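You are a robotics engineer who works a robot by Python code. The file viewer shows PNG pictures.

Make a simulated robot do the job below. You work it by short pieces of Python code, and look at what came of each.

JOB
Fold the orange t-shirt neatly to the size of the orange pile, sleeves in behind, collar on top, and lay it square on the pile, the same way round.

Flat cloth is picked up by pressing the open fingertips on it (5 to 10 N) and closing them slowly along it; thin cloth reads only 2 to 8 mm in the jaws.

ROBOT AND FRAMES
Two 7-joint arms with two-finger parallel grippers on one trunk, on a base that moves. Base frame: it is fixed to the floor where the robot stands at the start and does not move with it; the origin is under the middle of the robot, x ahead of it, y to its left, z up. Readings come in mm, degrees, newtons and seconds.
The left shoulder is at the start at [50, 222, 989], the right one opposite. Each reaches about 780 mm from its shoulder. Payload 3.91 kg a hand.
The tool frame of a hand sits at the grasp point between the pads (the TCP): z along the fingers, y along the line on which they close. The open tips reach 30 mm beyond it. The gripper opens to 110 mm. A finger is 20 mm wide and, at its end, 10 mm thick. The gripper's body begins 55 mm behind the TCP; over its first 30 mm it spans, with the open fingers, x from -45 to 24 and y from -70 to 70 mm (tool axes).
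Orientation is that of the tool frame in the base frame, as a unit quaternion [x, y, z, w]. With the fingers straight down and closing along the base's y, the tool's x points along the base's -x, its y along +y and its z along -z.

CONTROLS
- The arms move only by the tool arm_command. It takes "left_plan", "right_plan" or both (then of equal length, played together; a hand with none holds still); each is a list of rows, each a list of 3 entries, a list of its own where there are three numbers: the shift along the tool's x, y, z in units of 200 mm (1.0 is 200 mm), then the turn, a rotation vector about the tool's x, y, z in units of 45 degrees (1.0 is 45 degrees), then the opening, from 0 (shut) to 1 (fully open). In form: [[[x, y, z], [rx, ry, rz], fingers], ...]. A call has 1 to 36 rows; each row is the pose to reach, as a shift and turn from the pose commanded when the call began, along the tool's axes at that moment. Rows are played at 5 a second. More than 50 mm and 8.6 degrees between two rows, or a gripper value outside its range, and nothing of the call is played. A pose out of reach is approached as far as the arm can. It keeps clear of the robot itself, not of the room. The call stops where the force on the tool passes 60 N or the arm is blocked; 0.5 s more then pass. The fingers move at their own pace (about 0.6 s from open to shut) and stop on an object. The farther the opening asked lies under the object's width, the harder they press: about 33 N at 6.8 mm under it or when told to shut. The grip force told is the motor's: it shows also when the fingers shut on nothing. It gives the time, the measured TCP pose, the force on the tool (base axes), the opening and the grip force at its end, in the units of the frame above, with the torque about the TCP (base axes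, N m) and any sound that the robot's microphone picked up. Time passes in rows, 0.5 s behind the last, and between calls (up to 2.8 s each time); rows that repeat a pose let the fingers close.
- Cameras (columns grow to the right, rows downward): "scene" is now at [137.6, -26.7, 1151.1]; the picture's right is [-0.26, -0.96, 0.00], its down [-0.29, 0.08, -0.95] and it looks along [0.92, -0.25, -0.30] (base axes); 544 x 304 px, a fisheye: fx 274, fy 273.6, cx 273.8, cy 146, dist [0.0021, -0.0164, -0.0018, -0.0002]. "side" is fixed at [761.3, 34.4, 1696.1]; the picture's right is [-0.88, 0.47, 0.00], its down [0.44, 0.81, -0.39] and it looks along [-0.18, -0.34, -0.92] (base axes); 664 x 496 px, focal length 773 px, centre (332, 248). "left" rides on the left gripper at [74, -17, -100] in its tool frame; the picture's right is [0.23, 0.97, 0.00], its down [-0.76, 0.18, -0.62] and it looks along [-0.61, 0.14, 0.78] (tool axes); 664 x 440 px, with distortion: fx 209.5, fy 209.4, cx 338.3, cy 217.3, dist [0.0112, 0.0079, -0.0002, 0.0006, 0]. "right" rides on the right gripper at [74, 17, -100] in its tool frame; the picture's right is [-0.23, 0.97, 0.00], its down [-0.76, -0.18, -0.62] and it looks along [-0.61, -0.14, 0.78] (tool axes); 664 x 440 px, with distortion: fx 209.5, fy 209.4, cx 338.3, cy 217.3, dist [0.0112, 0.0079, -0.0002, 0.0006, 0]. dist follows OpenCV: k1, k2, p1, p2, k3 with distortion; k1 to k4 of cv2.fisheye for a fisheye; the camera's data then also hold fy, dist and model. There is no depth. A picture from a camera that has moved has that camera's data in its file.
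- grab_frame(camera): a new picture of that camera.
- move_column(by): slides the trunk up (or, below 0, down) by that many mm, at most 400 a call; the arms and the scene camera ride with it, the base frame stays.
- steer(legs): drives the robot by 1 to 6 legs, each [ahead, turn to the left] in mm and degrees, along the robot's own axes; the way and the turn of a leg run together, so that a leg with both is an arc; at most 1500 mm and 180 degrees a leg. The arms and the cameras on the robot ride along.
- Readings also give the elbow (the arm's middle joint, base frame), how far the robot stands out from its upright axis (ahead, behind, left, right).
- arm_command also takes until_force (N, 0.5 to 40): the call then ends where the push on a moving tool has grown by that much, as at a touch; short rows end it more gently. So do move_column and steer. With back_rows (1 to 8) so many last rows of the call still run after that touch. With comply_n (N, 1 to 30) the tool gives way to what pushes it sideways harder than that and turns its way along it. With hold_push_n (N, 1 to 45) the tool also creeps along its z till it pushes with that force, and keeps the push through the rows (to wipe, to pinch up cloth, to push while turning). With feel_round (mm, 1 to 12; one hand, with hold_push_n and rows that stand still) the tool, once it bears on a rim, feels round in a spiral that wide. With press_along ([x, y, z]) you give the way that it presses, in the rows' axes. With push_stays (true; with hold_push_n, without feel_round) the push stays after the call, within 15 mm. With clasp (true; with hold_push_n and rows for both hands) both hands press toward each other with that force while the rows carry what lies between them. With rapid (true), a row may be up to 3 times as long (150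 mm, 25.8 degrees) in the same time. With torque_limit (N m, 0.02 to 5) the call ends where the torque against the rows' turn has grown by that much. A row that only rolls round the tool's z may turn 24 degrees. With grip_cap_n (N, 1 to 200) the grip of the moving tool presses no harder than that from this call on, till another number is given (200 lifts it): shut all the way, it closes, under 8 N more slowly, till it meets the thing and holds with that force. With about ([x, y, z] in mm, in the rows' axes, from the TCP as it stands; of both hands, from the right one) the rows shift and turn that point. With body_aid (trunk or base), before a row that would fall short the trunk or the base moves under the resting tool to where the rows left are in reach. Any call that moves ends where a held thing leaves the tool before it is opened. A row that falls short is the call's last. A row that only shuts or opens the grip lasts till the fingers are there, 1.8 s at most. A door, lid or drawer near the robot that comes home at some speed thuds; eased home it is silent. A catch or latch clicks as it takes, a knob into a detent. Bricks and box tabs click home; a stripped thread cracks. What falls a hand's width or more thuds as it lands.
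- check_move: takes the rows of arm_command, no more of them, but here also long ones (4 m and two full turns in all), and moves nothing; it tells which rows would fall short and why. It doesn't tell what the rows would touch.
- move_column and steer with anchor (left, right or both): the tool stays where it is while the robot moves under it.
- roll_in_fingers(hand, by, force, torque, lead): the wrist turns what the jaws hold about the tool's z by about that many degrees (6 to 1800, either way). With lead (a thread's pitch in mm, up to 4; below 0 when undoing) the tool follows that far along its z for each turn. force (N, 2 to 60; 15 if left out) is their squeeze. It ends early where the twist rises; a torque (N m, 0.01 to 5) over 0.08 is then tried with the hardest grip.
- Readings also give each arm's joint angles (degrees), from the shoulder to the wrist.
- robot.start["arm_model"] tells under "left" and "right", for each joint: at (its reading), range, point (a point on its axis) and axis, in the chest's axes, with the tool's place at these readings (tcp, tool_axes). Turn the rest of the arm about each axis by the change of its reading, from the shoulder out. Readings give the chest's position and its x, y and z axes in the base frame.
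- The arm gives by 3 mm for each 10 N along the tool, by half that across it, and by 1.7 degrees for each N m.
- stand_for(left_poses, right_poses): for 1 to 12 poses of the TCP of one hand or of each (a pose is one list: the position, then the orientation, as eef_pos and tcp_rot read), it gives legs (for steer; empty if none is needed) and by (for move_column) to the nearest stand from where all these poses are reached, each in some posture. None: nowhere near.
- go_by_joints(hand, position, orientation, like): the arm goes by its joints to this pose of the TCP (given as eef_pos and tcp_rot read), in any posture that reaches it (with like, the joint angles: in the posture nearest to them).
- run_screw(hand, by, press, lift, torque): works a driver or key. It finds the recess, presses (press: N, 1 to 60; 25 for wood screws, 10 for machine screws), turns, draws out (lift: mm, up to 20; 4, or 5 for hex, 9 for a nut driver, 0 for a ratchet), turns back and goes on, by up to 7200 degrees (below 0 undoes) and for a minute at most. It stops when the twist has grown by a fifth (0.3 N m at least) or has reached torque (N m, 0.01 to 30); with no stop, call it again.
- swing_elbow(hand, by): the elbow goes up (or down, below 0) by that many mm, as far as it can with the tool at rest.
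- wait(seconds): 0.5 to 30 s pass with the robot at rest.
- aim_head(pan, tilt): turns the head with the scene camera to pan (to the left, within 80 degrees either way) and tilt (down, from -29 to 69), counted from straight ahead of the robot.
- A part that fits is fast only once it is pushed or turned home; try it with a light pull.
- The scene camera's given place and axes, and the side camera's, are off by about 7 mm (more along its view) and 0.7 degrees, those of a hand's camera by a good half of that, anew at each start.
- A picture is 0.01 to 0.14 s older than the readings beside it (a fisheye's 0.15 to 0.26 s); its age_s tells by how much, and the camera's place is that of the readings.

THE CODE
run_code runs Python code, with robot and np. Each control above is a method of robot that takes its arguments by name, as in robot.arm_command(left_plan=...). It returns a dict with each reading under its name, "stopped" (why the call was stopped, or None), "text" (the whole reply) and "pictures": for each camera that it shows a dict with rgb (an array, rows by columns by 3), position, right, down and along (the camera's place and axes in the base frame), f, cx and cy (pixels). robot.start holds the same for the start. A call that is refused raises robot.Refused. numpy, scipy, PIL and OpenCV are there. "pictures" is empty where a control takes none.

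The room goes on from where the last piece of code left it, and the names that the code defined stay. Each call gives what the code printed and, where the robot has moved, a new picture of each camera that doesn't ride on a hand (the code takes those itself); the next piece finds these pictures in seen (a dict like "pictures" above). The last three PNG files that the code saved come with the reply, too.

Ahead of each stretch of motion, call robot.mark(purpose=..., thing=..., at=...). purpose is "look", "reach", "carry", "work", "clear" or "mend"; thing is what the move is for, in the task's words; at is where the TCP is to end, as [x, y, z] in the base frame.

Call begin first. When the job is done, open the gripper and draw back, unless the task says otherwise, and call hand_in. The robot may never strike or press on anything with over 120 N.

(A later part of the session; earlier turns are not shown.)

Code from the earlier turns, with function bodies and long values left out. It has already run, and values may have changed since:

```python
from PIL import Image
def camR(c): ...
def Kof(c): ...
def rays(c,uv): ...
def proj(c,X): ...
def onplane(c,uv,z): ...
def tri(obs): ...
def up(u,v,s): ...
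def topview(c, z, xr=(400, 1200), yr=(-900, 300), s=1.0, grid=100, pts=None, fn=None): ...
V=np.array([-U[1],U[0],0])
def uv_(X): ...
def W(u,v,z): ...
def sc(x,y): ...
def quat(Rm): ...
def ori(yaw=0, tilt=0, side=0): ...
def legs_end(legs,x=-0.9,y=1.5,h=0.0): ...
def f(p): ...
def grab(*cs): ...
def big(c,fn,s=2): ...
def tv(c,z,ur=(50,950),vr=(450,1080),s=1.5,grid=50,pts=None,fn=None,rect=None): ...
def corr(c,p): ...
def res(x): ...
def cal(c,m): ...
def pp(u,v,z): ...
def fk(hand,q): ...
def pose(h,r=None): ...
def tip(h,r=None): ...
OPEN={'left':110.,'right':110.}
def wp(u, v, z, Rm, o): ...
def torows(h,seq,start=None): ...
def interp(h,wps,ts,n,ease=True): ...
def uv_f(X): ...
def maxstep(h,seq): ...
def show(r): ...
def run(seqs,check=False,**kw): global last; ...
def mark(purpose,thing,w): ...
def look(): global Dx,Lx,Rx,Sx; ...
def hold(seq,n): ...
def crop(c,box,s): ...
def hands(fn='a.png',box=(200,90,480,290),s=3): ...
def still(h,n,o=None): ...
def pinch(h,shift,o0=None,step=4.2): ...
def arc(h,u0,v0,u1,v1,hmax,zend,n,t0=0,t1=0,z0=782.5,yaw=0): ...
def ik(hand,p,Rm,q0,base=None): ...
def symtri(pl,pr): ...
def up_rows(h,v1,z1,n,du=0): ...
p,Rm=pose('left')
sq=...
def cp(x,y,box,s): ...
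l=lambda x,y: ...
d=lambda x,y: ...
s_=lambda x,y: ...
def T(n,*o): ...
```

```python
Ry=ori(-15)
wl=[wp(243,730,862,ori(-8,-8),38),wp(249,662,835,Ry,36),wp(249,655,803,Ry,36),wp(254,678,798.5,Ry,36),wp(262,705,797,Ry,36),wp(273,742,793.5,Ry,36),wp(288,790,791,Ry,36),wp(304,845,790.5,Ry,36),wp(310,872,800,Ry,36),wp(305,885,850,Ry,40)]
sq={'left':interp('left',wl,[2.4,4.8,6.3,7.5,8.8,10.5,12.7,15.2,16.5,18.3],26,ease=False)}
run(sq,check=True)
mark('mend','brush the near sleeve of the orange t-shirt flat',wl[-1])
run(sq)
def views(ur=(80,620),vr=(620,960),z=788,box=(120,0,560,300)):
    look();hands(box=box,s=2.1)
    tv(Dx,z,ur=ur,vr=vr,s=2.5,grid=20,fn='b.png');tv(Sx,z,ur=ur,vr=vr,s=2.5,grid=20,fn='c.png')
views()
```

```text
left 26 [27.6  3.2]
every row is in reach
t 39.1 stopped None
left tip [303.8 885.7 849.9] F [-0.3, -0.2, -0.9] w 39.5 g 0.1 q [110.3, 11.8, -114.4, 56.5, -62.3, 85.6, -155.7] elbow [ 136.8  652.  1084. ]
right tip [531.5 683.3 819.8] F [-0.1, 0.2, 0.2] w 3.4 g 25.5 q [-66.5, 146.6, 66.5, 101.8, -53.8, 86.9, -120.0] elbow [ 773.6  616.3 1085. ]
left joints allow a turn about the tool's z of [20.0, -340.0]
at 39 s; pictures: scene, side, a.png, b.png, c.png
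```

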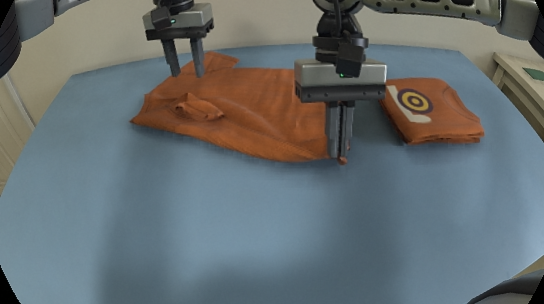

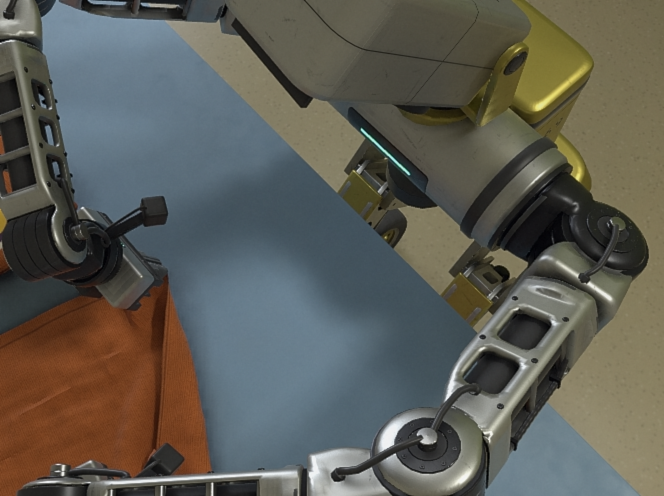

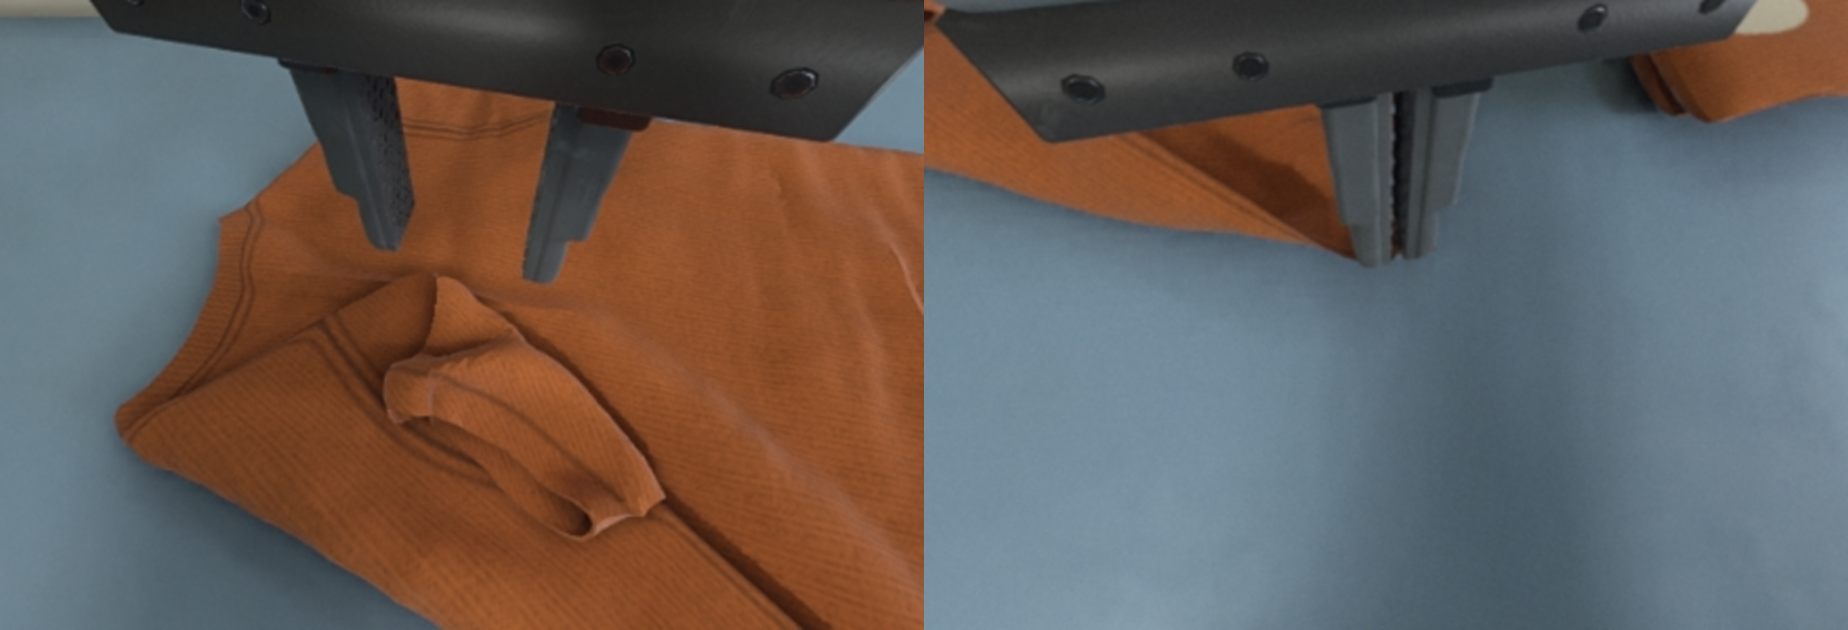

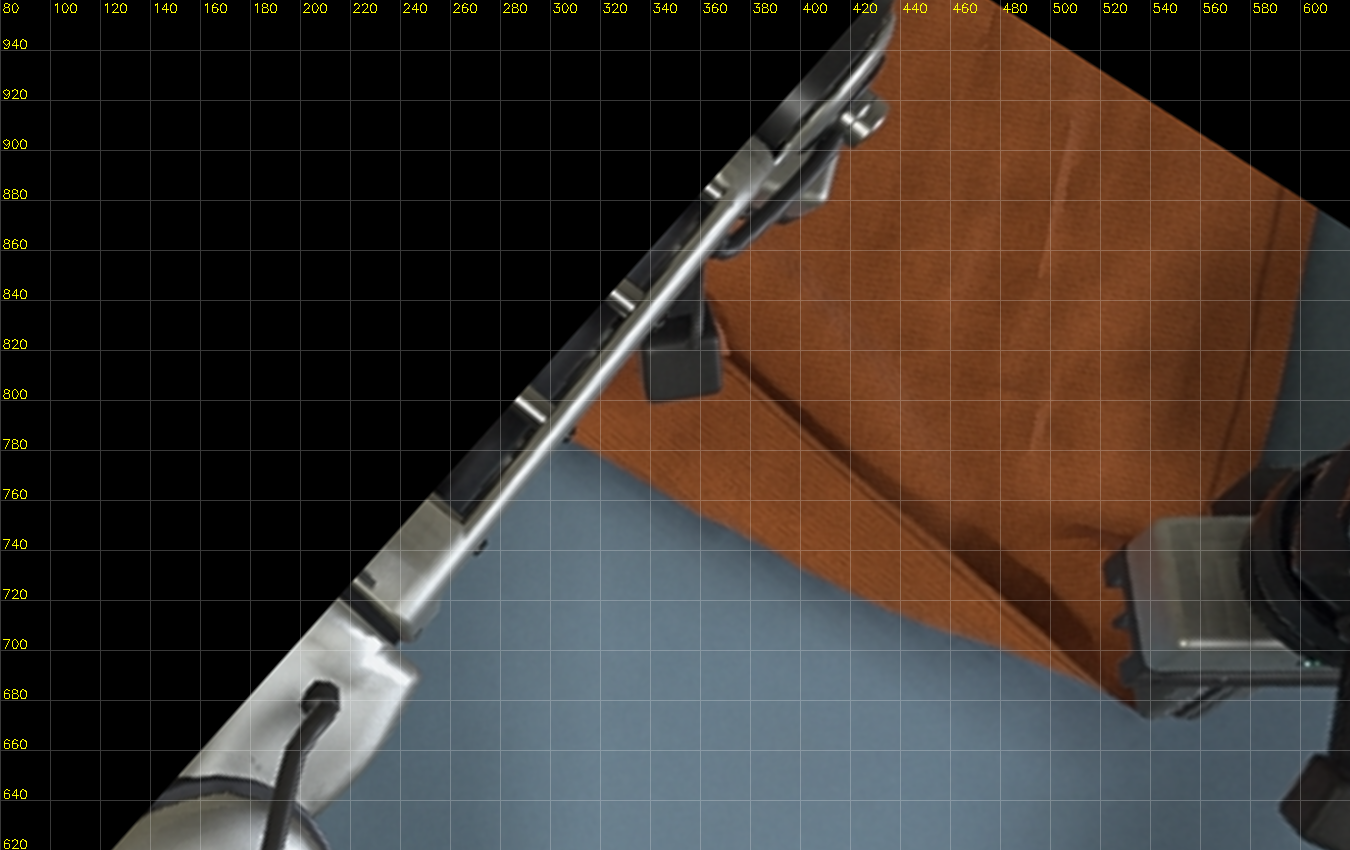

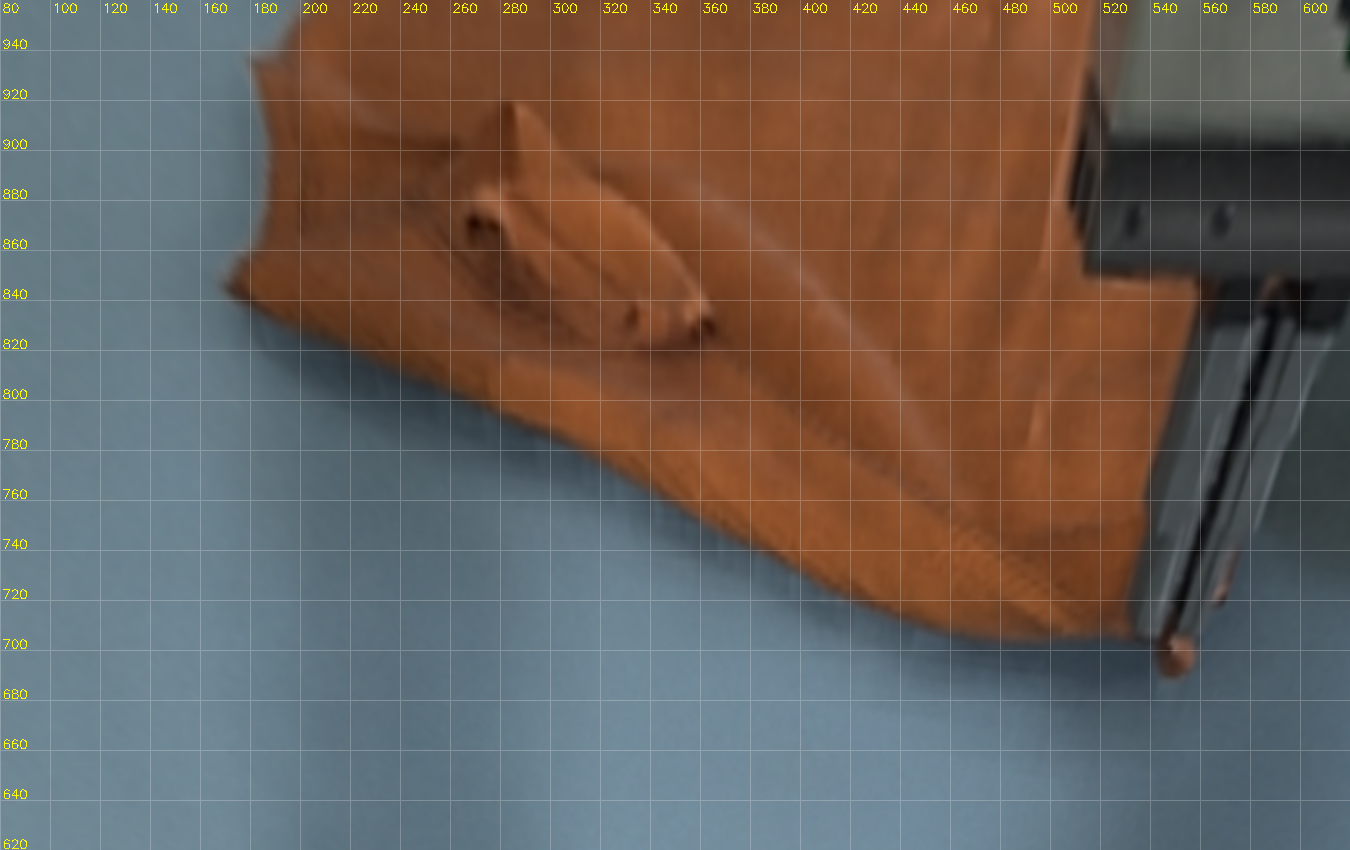

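```python
big(Sx,'a.png',3);big(Lx,'b.png');tv(Sx,784,ur=(50,950),vr=(600,1150),fn='c.png')
```

```text
at 39 s; pictures: a.png, b.png, c.png
```

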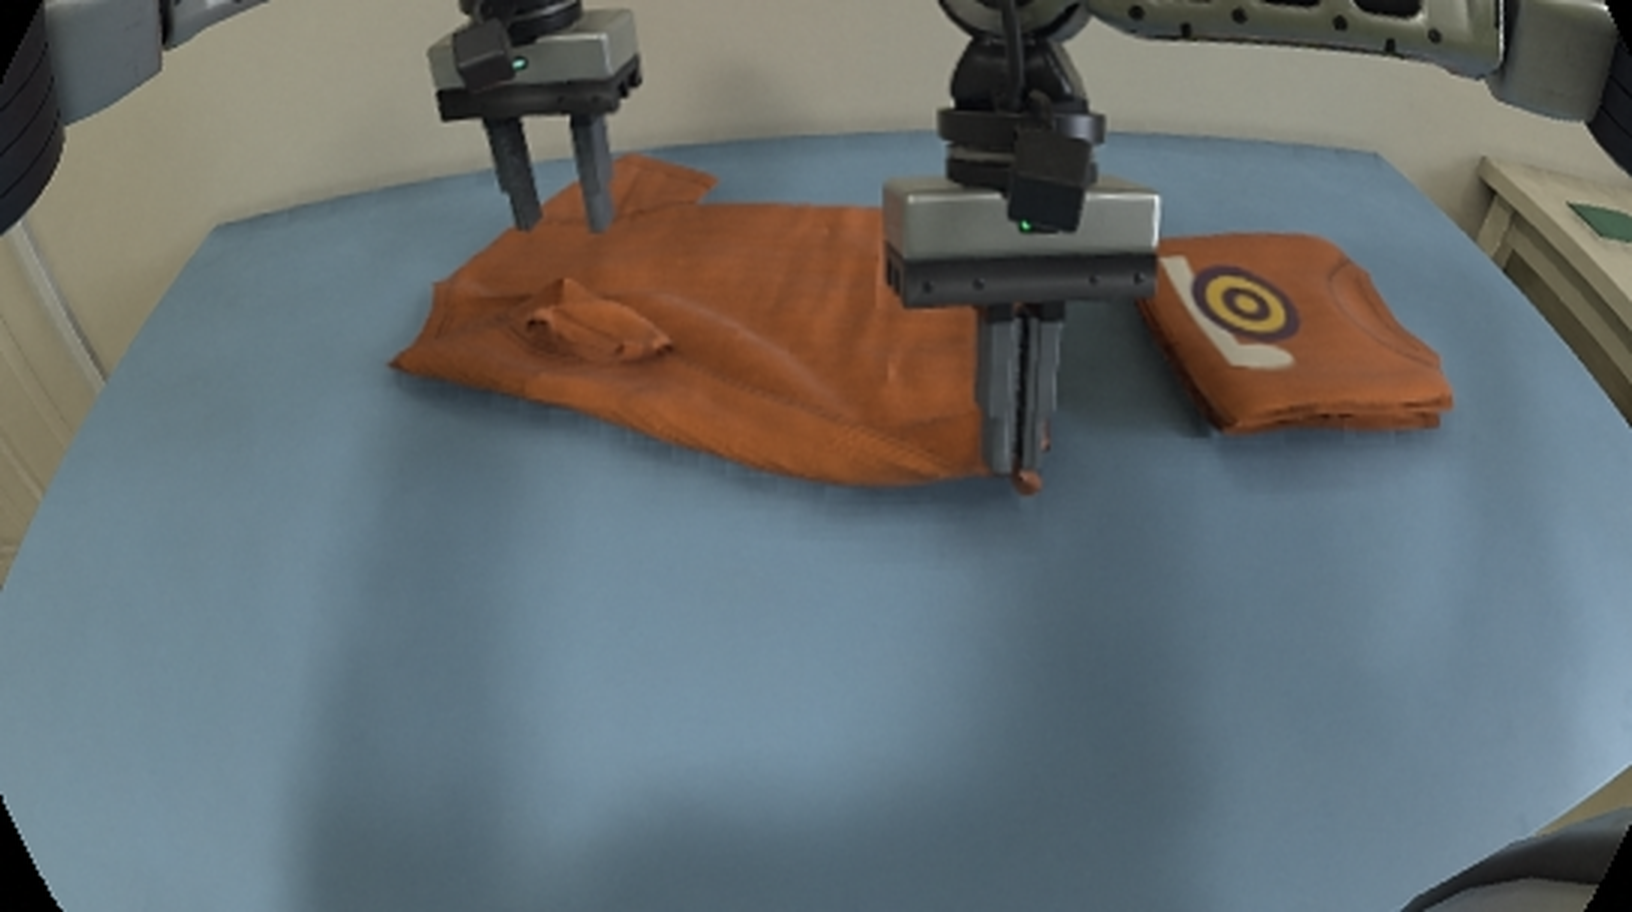

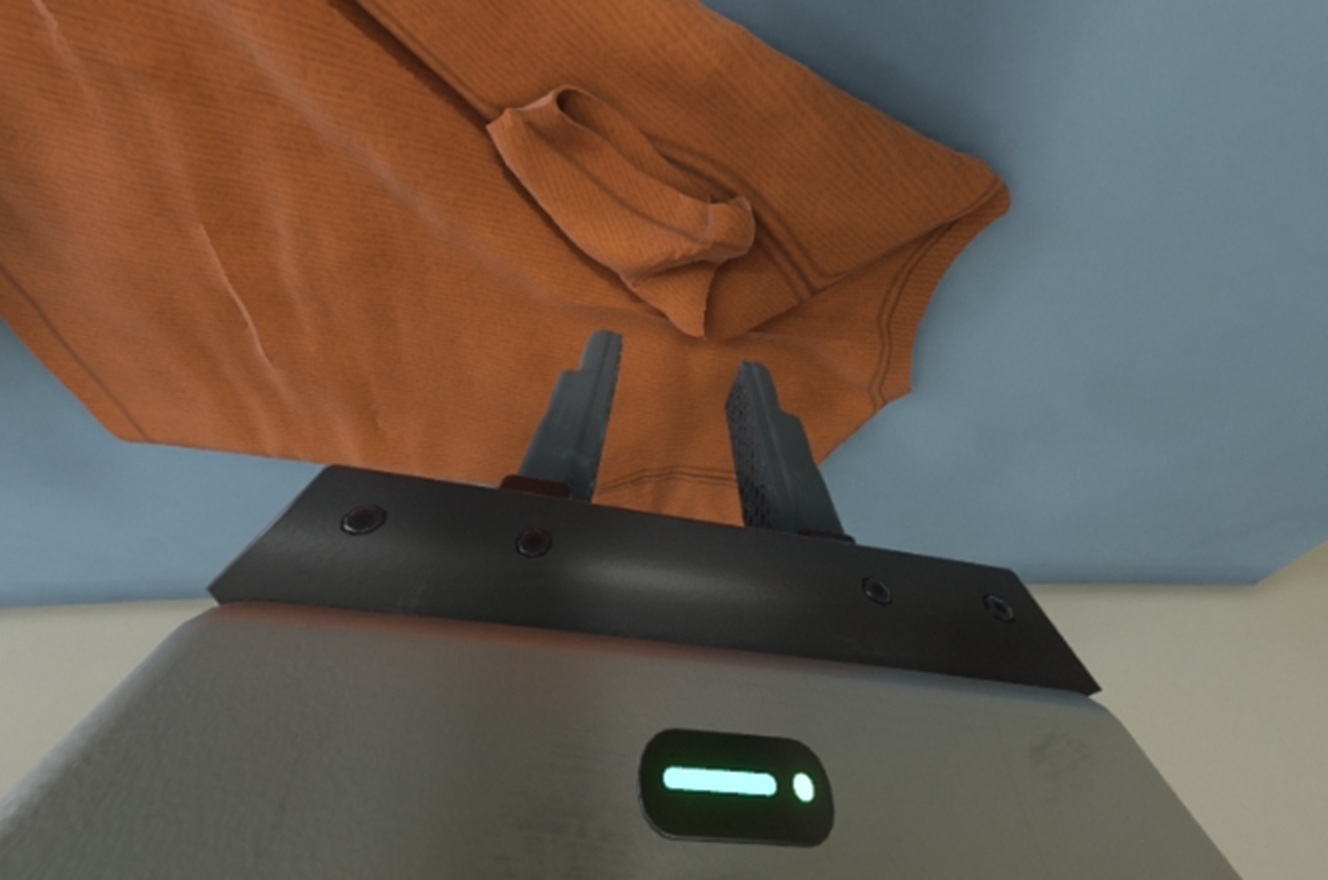

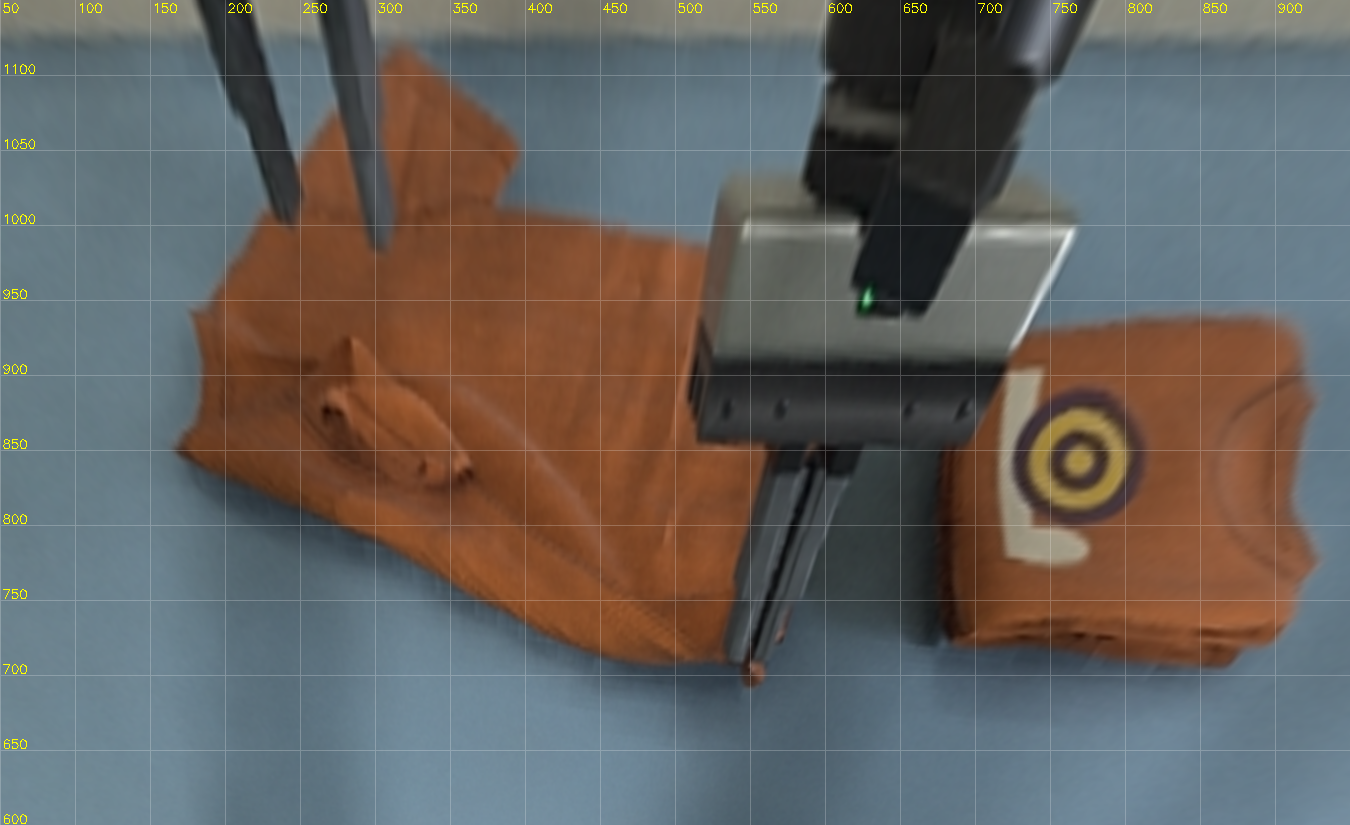

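```python
Image.fromarray(crop(Lx,(230,20,430,190),6)).save('a.png')
Image.fromarray(crop(Sx,(155,80,240,130),14)).save('c.png')
```

```text
at 39 s; pictures: a.png, c.png
```

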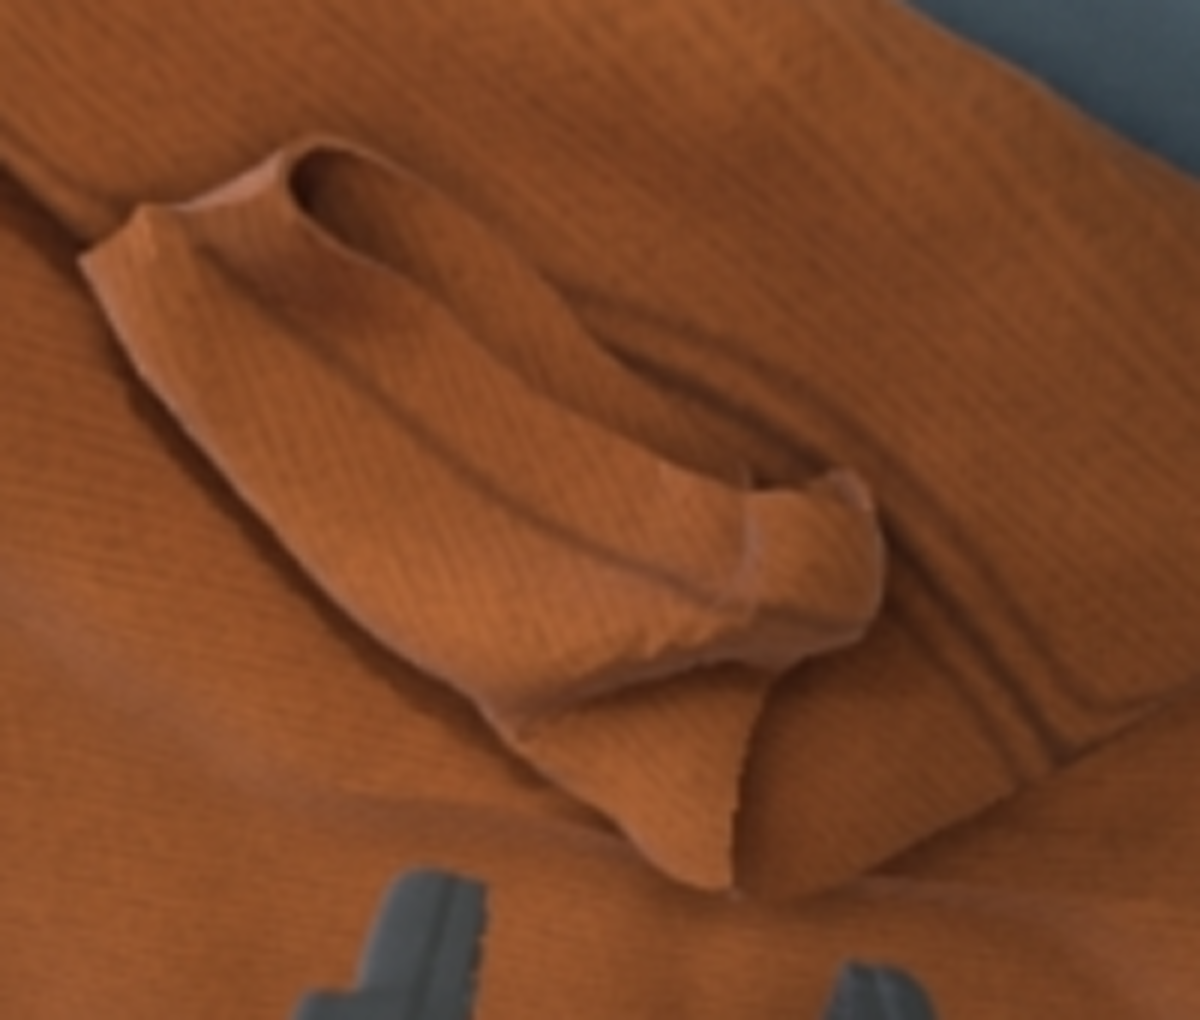

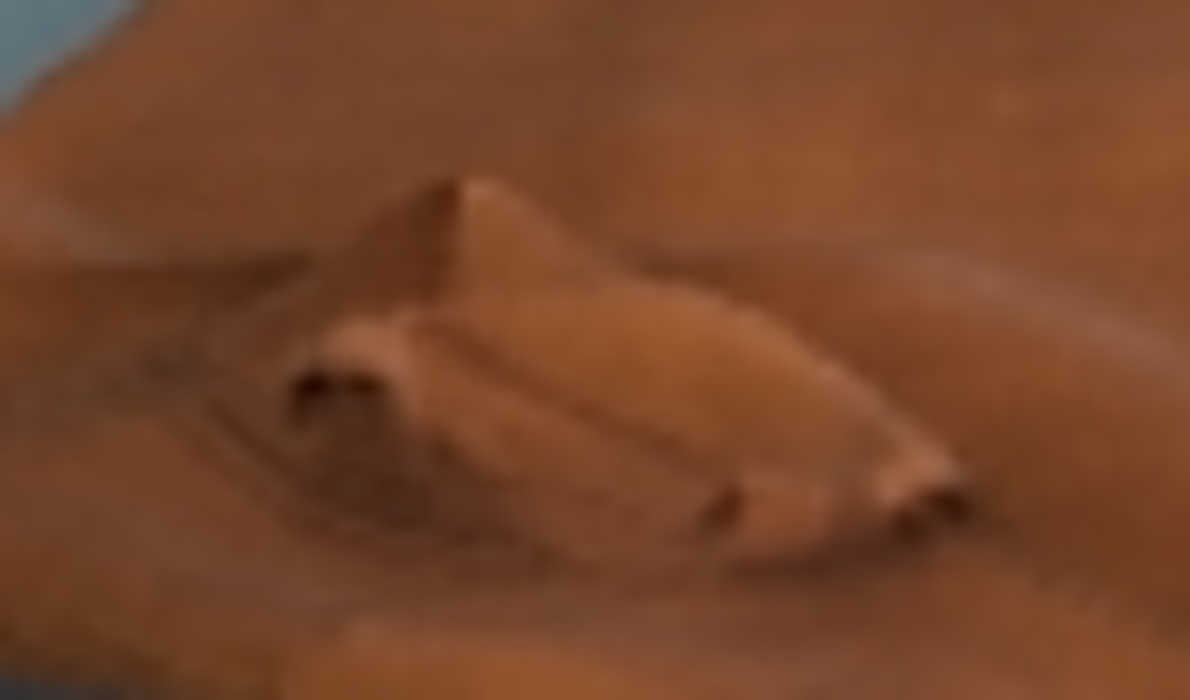

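```python
l=lambda x,y:(Lx,cp(x,y,(230,20),6));s_=lambda x,y:(Sx,cp(x,y,(155,80),14))
T('tip',l(850,472),s_(295,400))
T('notch',l(750,485),s_(395,385))
T('ridge',l(750,605),s_(410,320))
T('uturn',l(732,890),s_(465,180))
T('cuff inner',l(315,140),s_(740,510))
T('pit',l(85,258),s_(960,485))
T('shoulder',l(1060,760),s_(205,400))
print(uv_(onplane(Lx,[cp(880,560,(230,20),6),cp(770,680,(230,20),6),cp(550,400,(230,20),6)],805)))
tv(Lx,805,ur=(220,400),vr=(760,920),s=6,grid=10,fn='a.png')
```

```text
tip [279.6 837.9 810.3] [1.6, 1.6]
notch [292.2 839.3 809.8] [0.6, 0.6]
ridge [292.2 852.4 810.6] [0.3, 0.3]
uturn [293.5 893.1 805.1] [0.4, 0.4]
cuff inner [339.5 807.7 807.8] [0.8, 0.8]
pit [367.4 816.7 801.7] [0.4, 0.4]
shoulder [243.6 885.6 777.1] [3.9, 3.9]
[[275.8 849.  805. ]
 [289.2 863.2 805. ]
 [316.3 830.9 805. ]]
at 39 s; pictures: a.png
```

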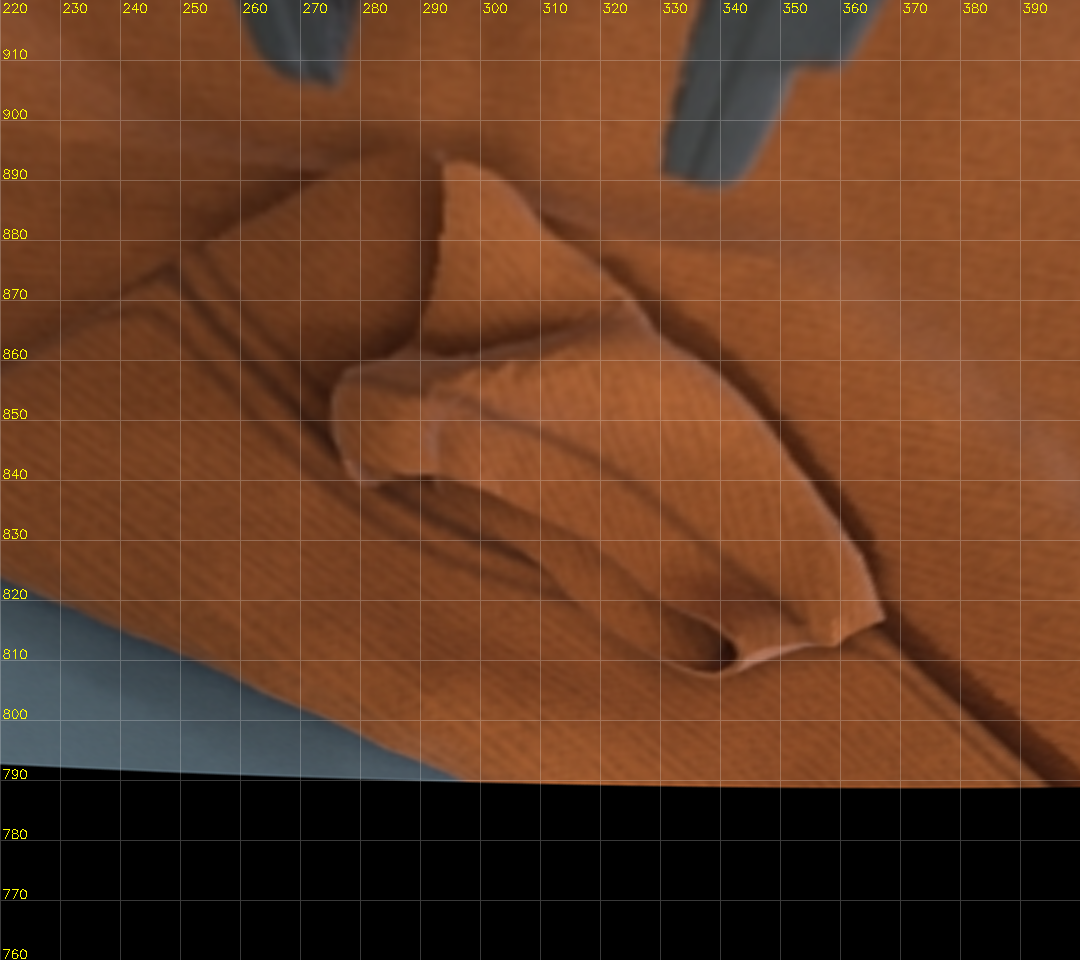

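```python
RL=ori(90)
wl=[wp(284,853,832,ori(80),40),wp(282,850,812,RL,40),wp(282,850,794,RL,40)]
sq={'left':interp('left',wl,[12,14.5,16.5],17,ease=False)}
run(sq,check=True)
mark('mend','near sleeve of the orange t-shirt',wl[-1])
run(sq)
look();Image.fromarray(crop(Lx,(200,60,480,290),4)).save('a.png');Image.fromarray(crop(Sx,(130,60,260,150),10)).save('b.png')
```

```text
left 17 [9.1 7.7]
every row is in reach
t 43.0 stopped None
left tip [282.4 849.9 794.1] F [0.3, -0.4, -1.2] w 39.5 g 0.1 q [113.8, 18.5, -125.1, 75.3, -59.9, 71.9, -45.9] elbow [ 101.1  639.8 1094. ]
right tip [531.6 683.3 820. ] F [0.3, -0.9, 0.7] w 3.4 g 25.4 q [-66.4, 146.6, 66.5, 101.8, -53.7, 87.0, -120.0] elbow [ 773.6  616.3 1085. ]
left joints allow a turn about the tool's z of [130.0, -220.0]
at 43 s; pictures: scene, side, a.png, b.png
```

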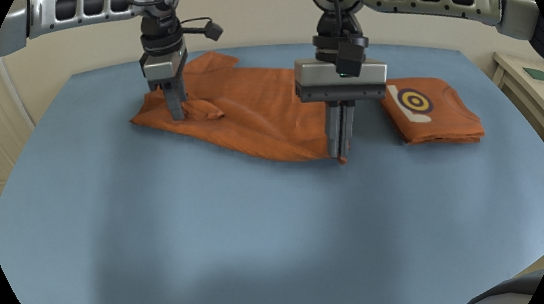

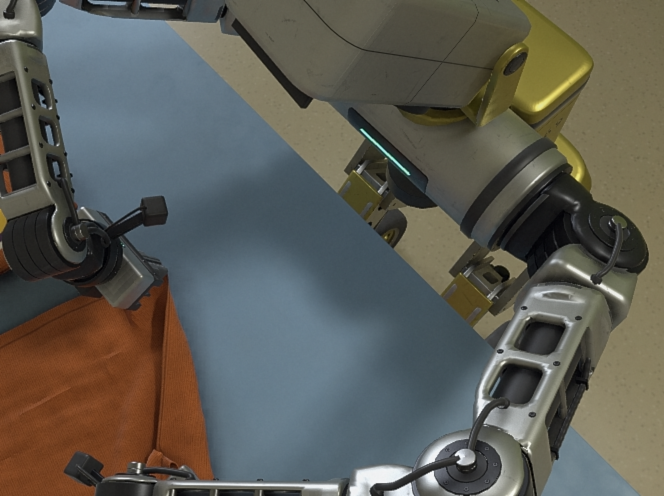

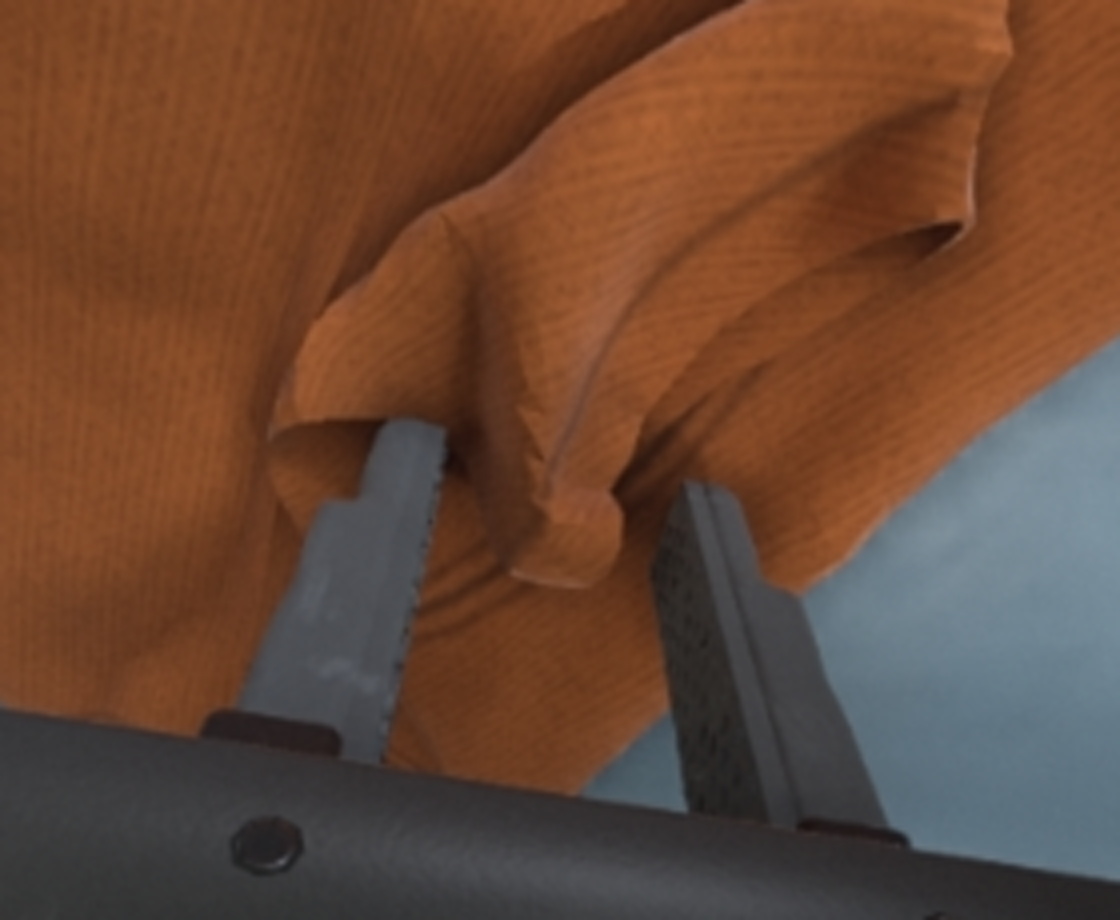

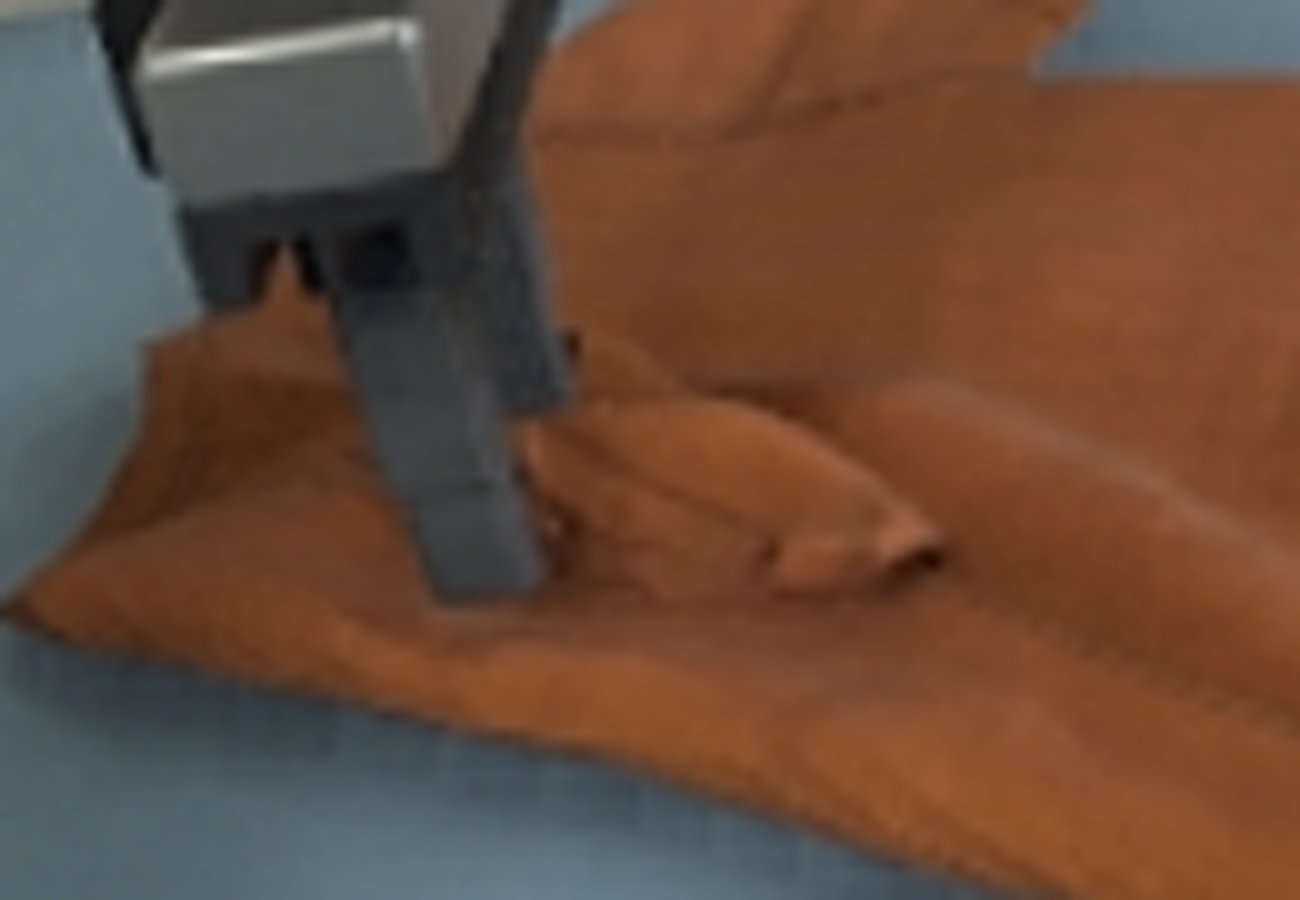

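```python
p,Rm=pose('left')
cl=[(p,Rm,o) for o in (30,20,10,0,0)]
OPEN['left']=0
wl=[wp(278,835,835,RL,0),wp(262,780,868,RL,0),wp(245,715,862,RL,0)]
sq={'left':cl+interp('left',wl,[1,2.3,3.6],9)}
mark('mend','draw the orange t-shirt flat again',wl[-1])
run(sq)
look();hands(box=(150,20,530,300),s=2.4);big(Sx,'b.png',3)
```

```text
t 57.6 stopped None
left tip [245.8 715.2 862.3] F [-0.4, 0.2, -0.4] w 4.0 g 12.7 q [133.7, 37.3, -124.9, 112.0, -60.0, 74.2, -30.3] elbow [  14.   557.6 1151. ]
right tip [531.6 683.3 819.9] F [-1.8, -1.0, 1.0] w 3.4 g 24.8 q [-66.4, 146.6, 66.5, 101.8, -53.7, 87.0, -120.0] elbow [ 773.6  616.3 1085. ]
left joints allow a turn about the tool's z of [150.0, -210.0]
at 58 s; pictures: scene, side, a.png, b.png
```

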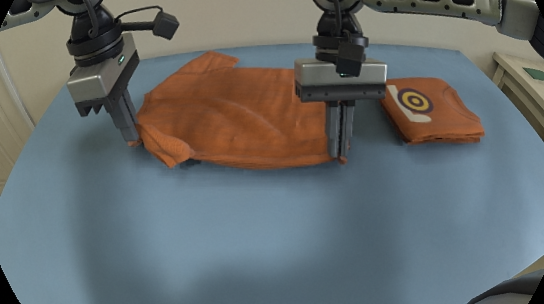

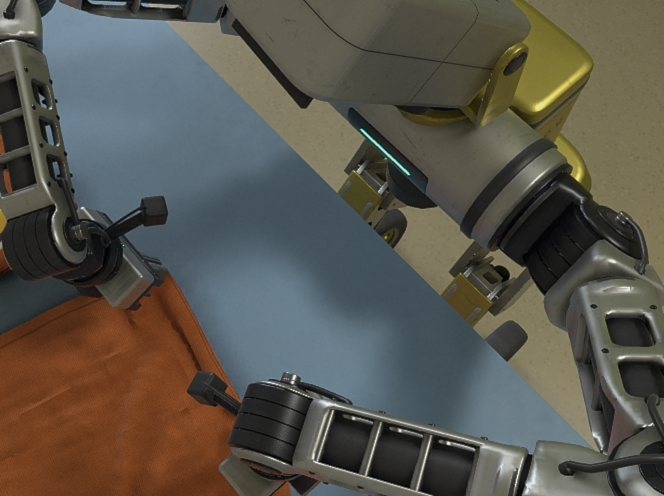

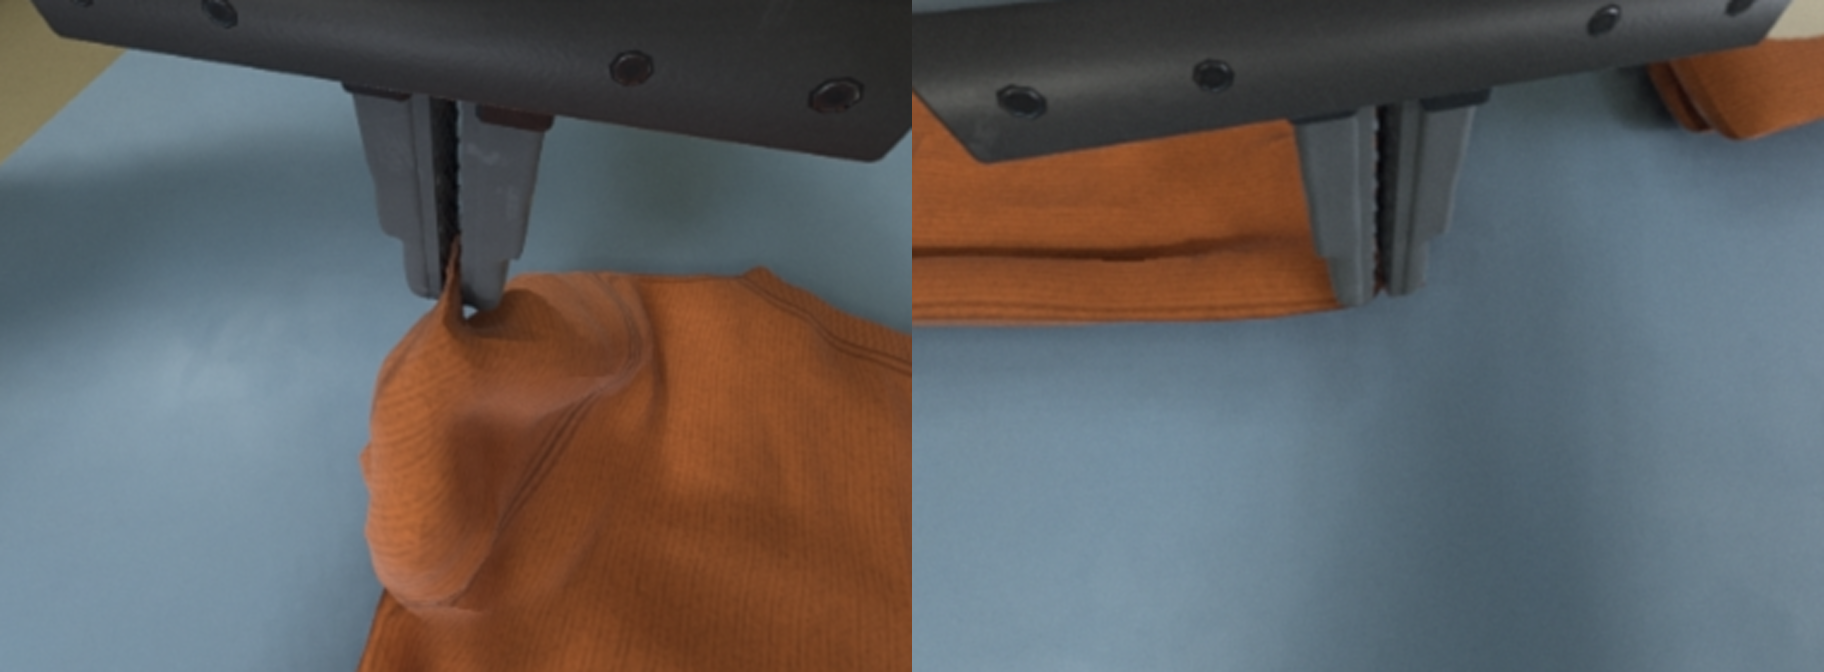

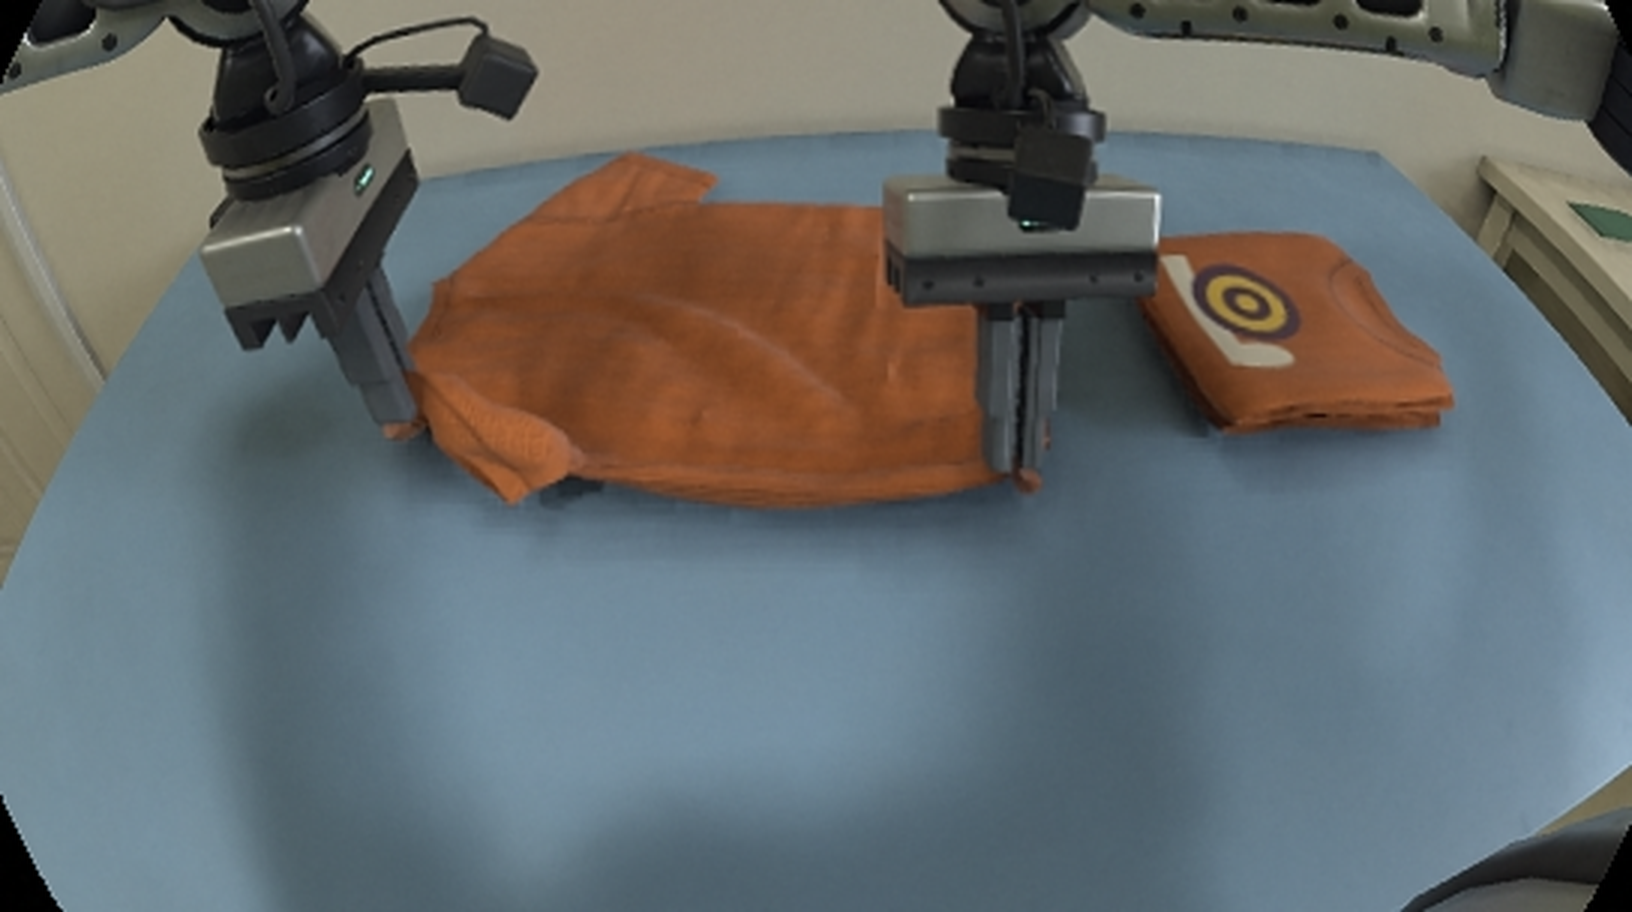

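```python
wl=[wp(232,655,838,RL,0),wp(226,600,815,RL,0)]
wr=[wp(524,680,810,ori(0,-8),0),wp(521,678,800,ori(0,0),0)]
sq={'left':interp('left',wl,[1,2],10),'right':interp('right',wr,[1,2],10)}
run(sq,check=True)
mark('mend','draw the orange t-shirt flat again',wp(226,465,815,RL,0))
run(sq)
look();big(Sx,'a.png',3)
r=robot.steer(legs=[[-135,0]]);last=r;show(r);print(uv_([*r['robot x, y, heading'][:2],0]),r['robot x, y, heading'])
look();tv(Sx,783,ur=(50,750),vr=(400,1100),fn='c.png');hands('b.png',box=(150,20,530,300),s=2.4)
```

```text
left 10 [16.1  0.1]
right 10 [3.5 3.3]
every row is in reach
t 60.2 stopped None
left tip [226.2 600.3 815.4] F [-0.3, -0.5, -0.7] w 4.0 g 13.4 q [133.4, 50.9, -123.9, 140.1, -71.0, 72.1, -12.0] elbow [ -39.9  525.1 1118. ]
right tip [519.9 678.1 800.1] F [-0.7, -0.7, 1.9] w 3.4 g 25.4 q [-58.1, 145.6, 61.1, 120.8, -71.3, 69.9, -103.6] elbow [ 778.4  597.7 1115. ]
left joints allow a turn about the tool's z of [160.0, -190.0]
right joints allow a turn about the tool's z of [270.0, -70.0]
t 61.8 stopped None
left tip [226.9 464.8 815.4] F [-0.9, -0.8, -0.4] w 4.0 g 12.9 q [133.4, 50.9, -123.9, 140.1, -71.0, 72.1, -12.0] elbow [ -39.   389.2 1118. ]
right tip [520.8 542.9 800.1] F [-0.5, -1.0, 1.0] w 3.4 g 25.3 q [-58.1, 145.6, 61.1, 120.7, -71.2, 69.9, -103.7] elbow [ 779.6  462.9 1115. ]
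[[404.9 187.8   0. ]] [275.5, -351.2, 13.5]
at 62 s; pictures: scene, side, a.png, c.png, b.png
```

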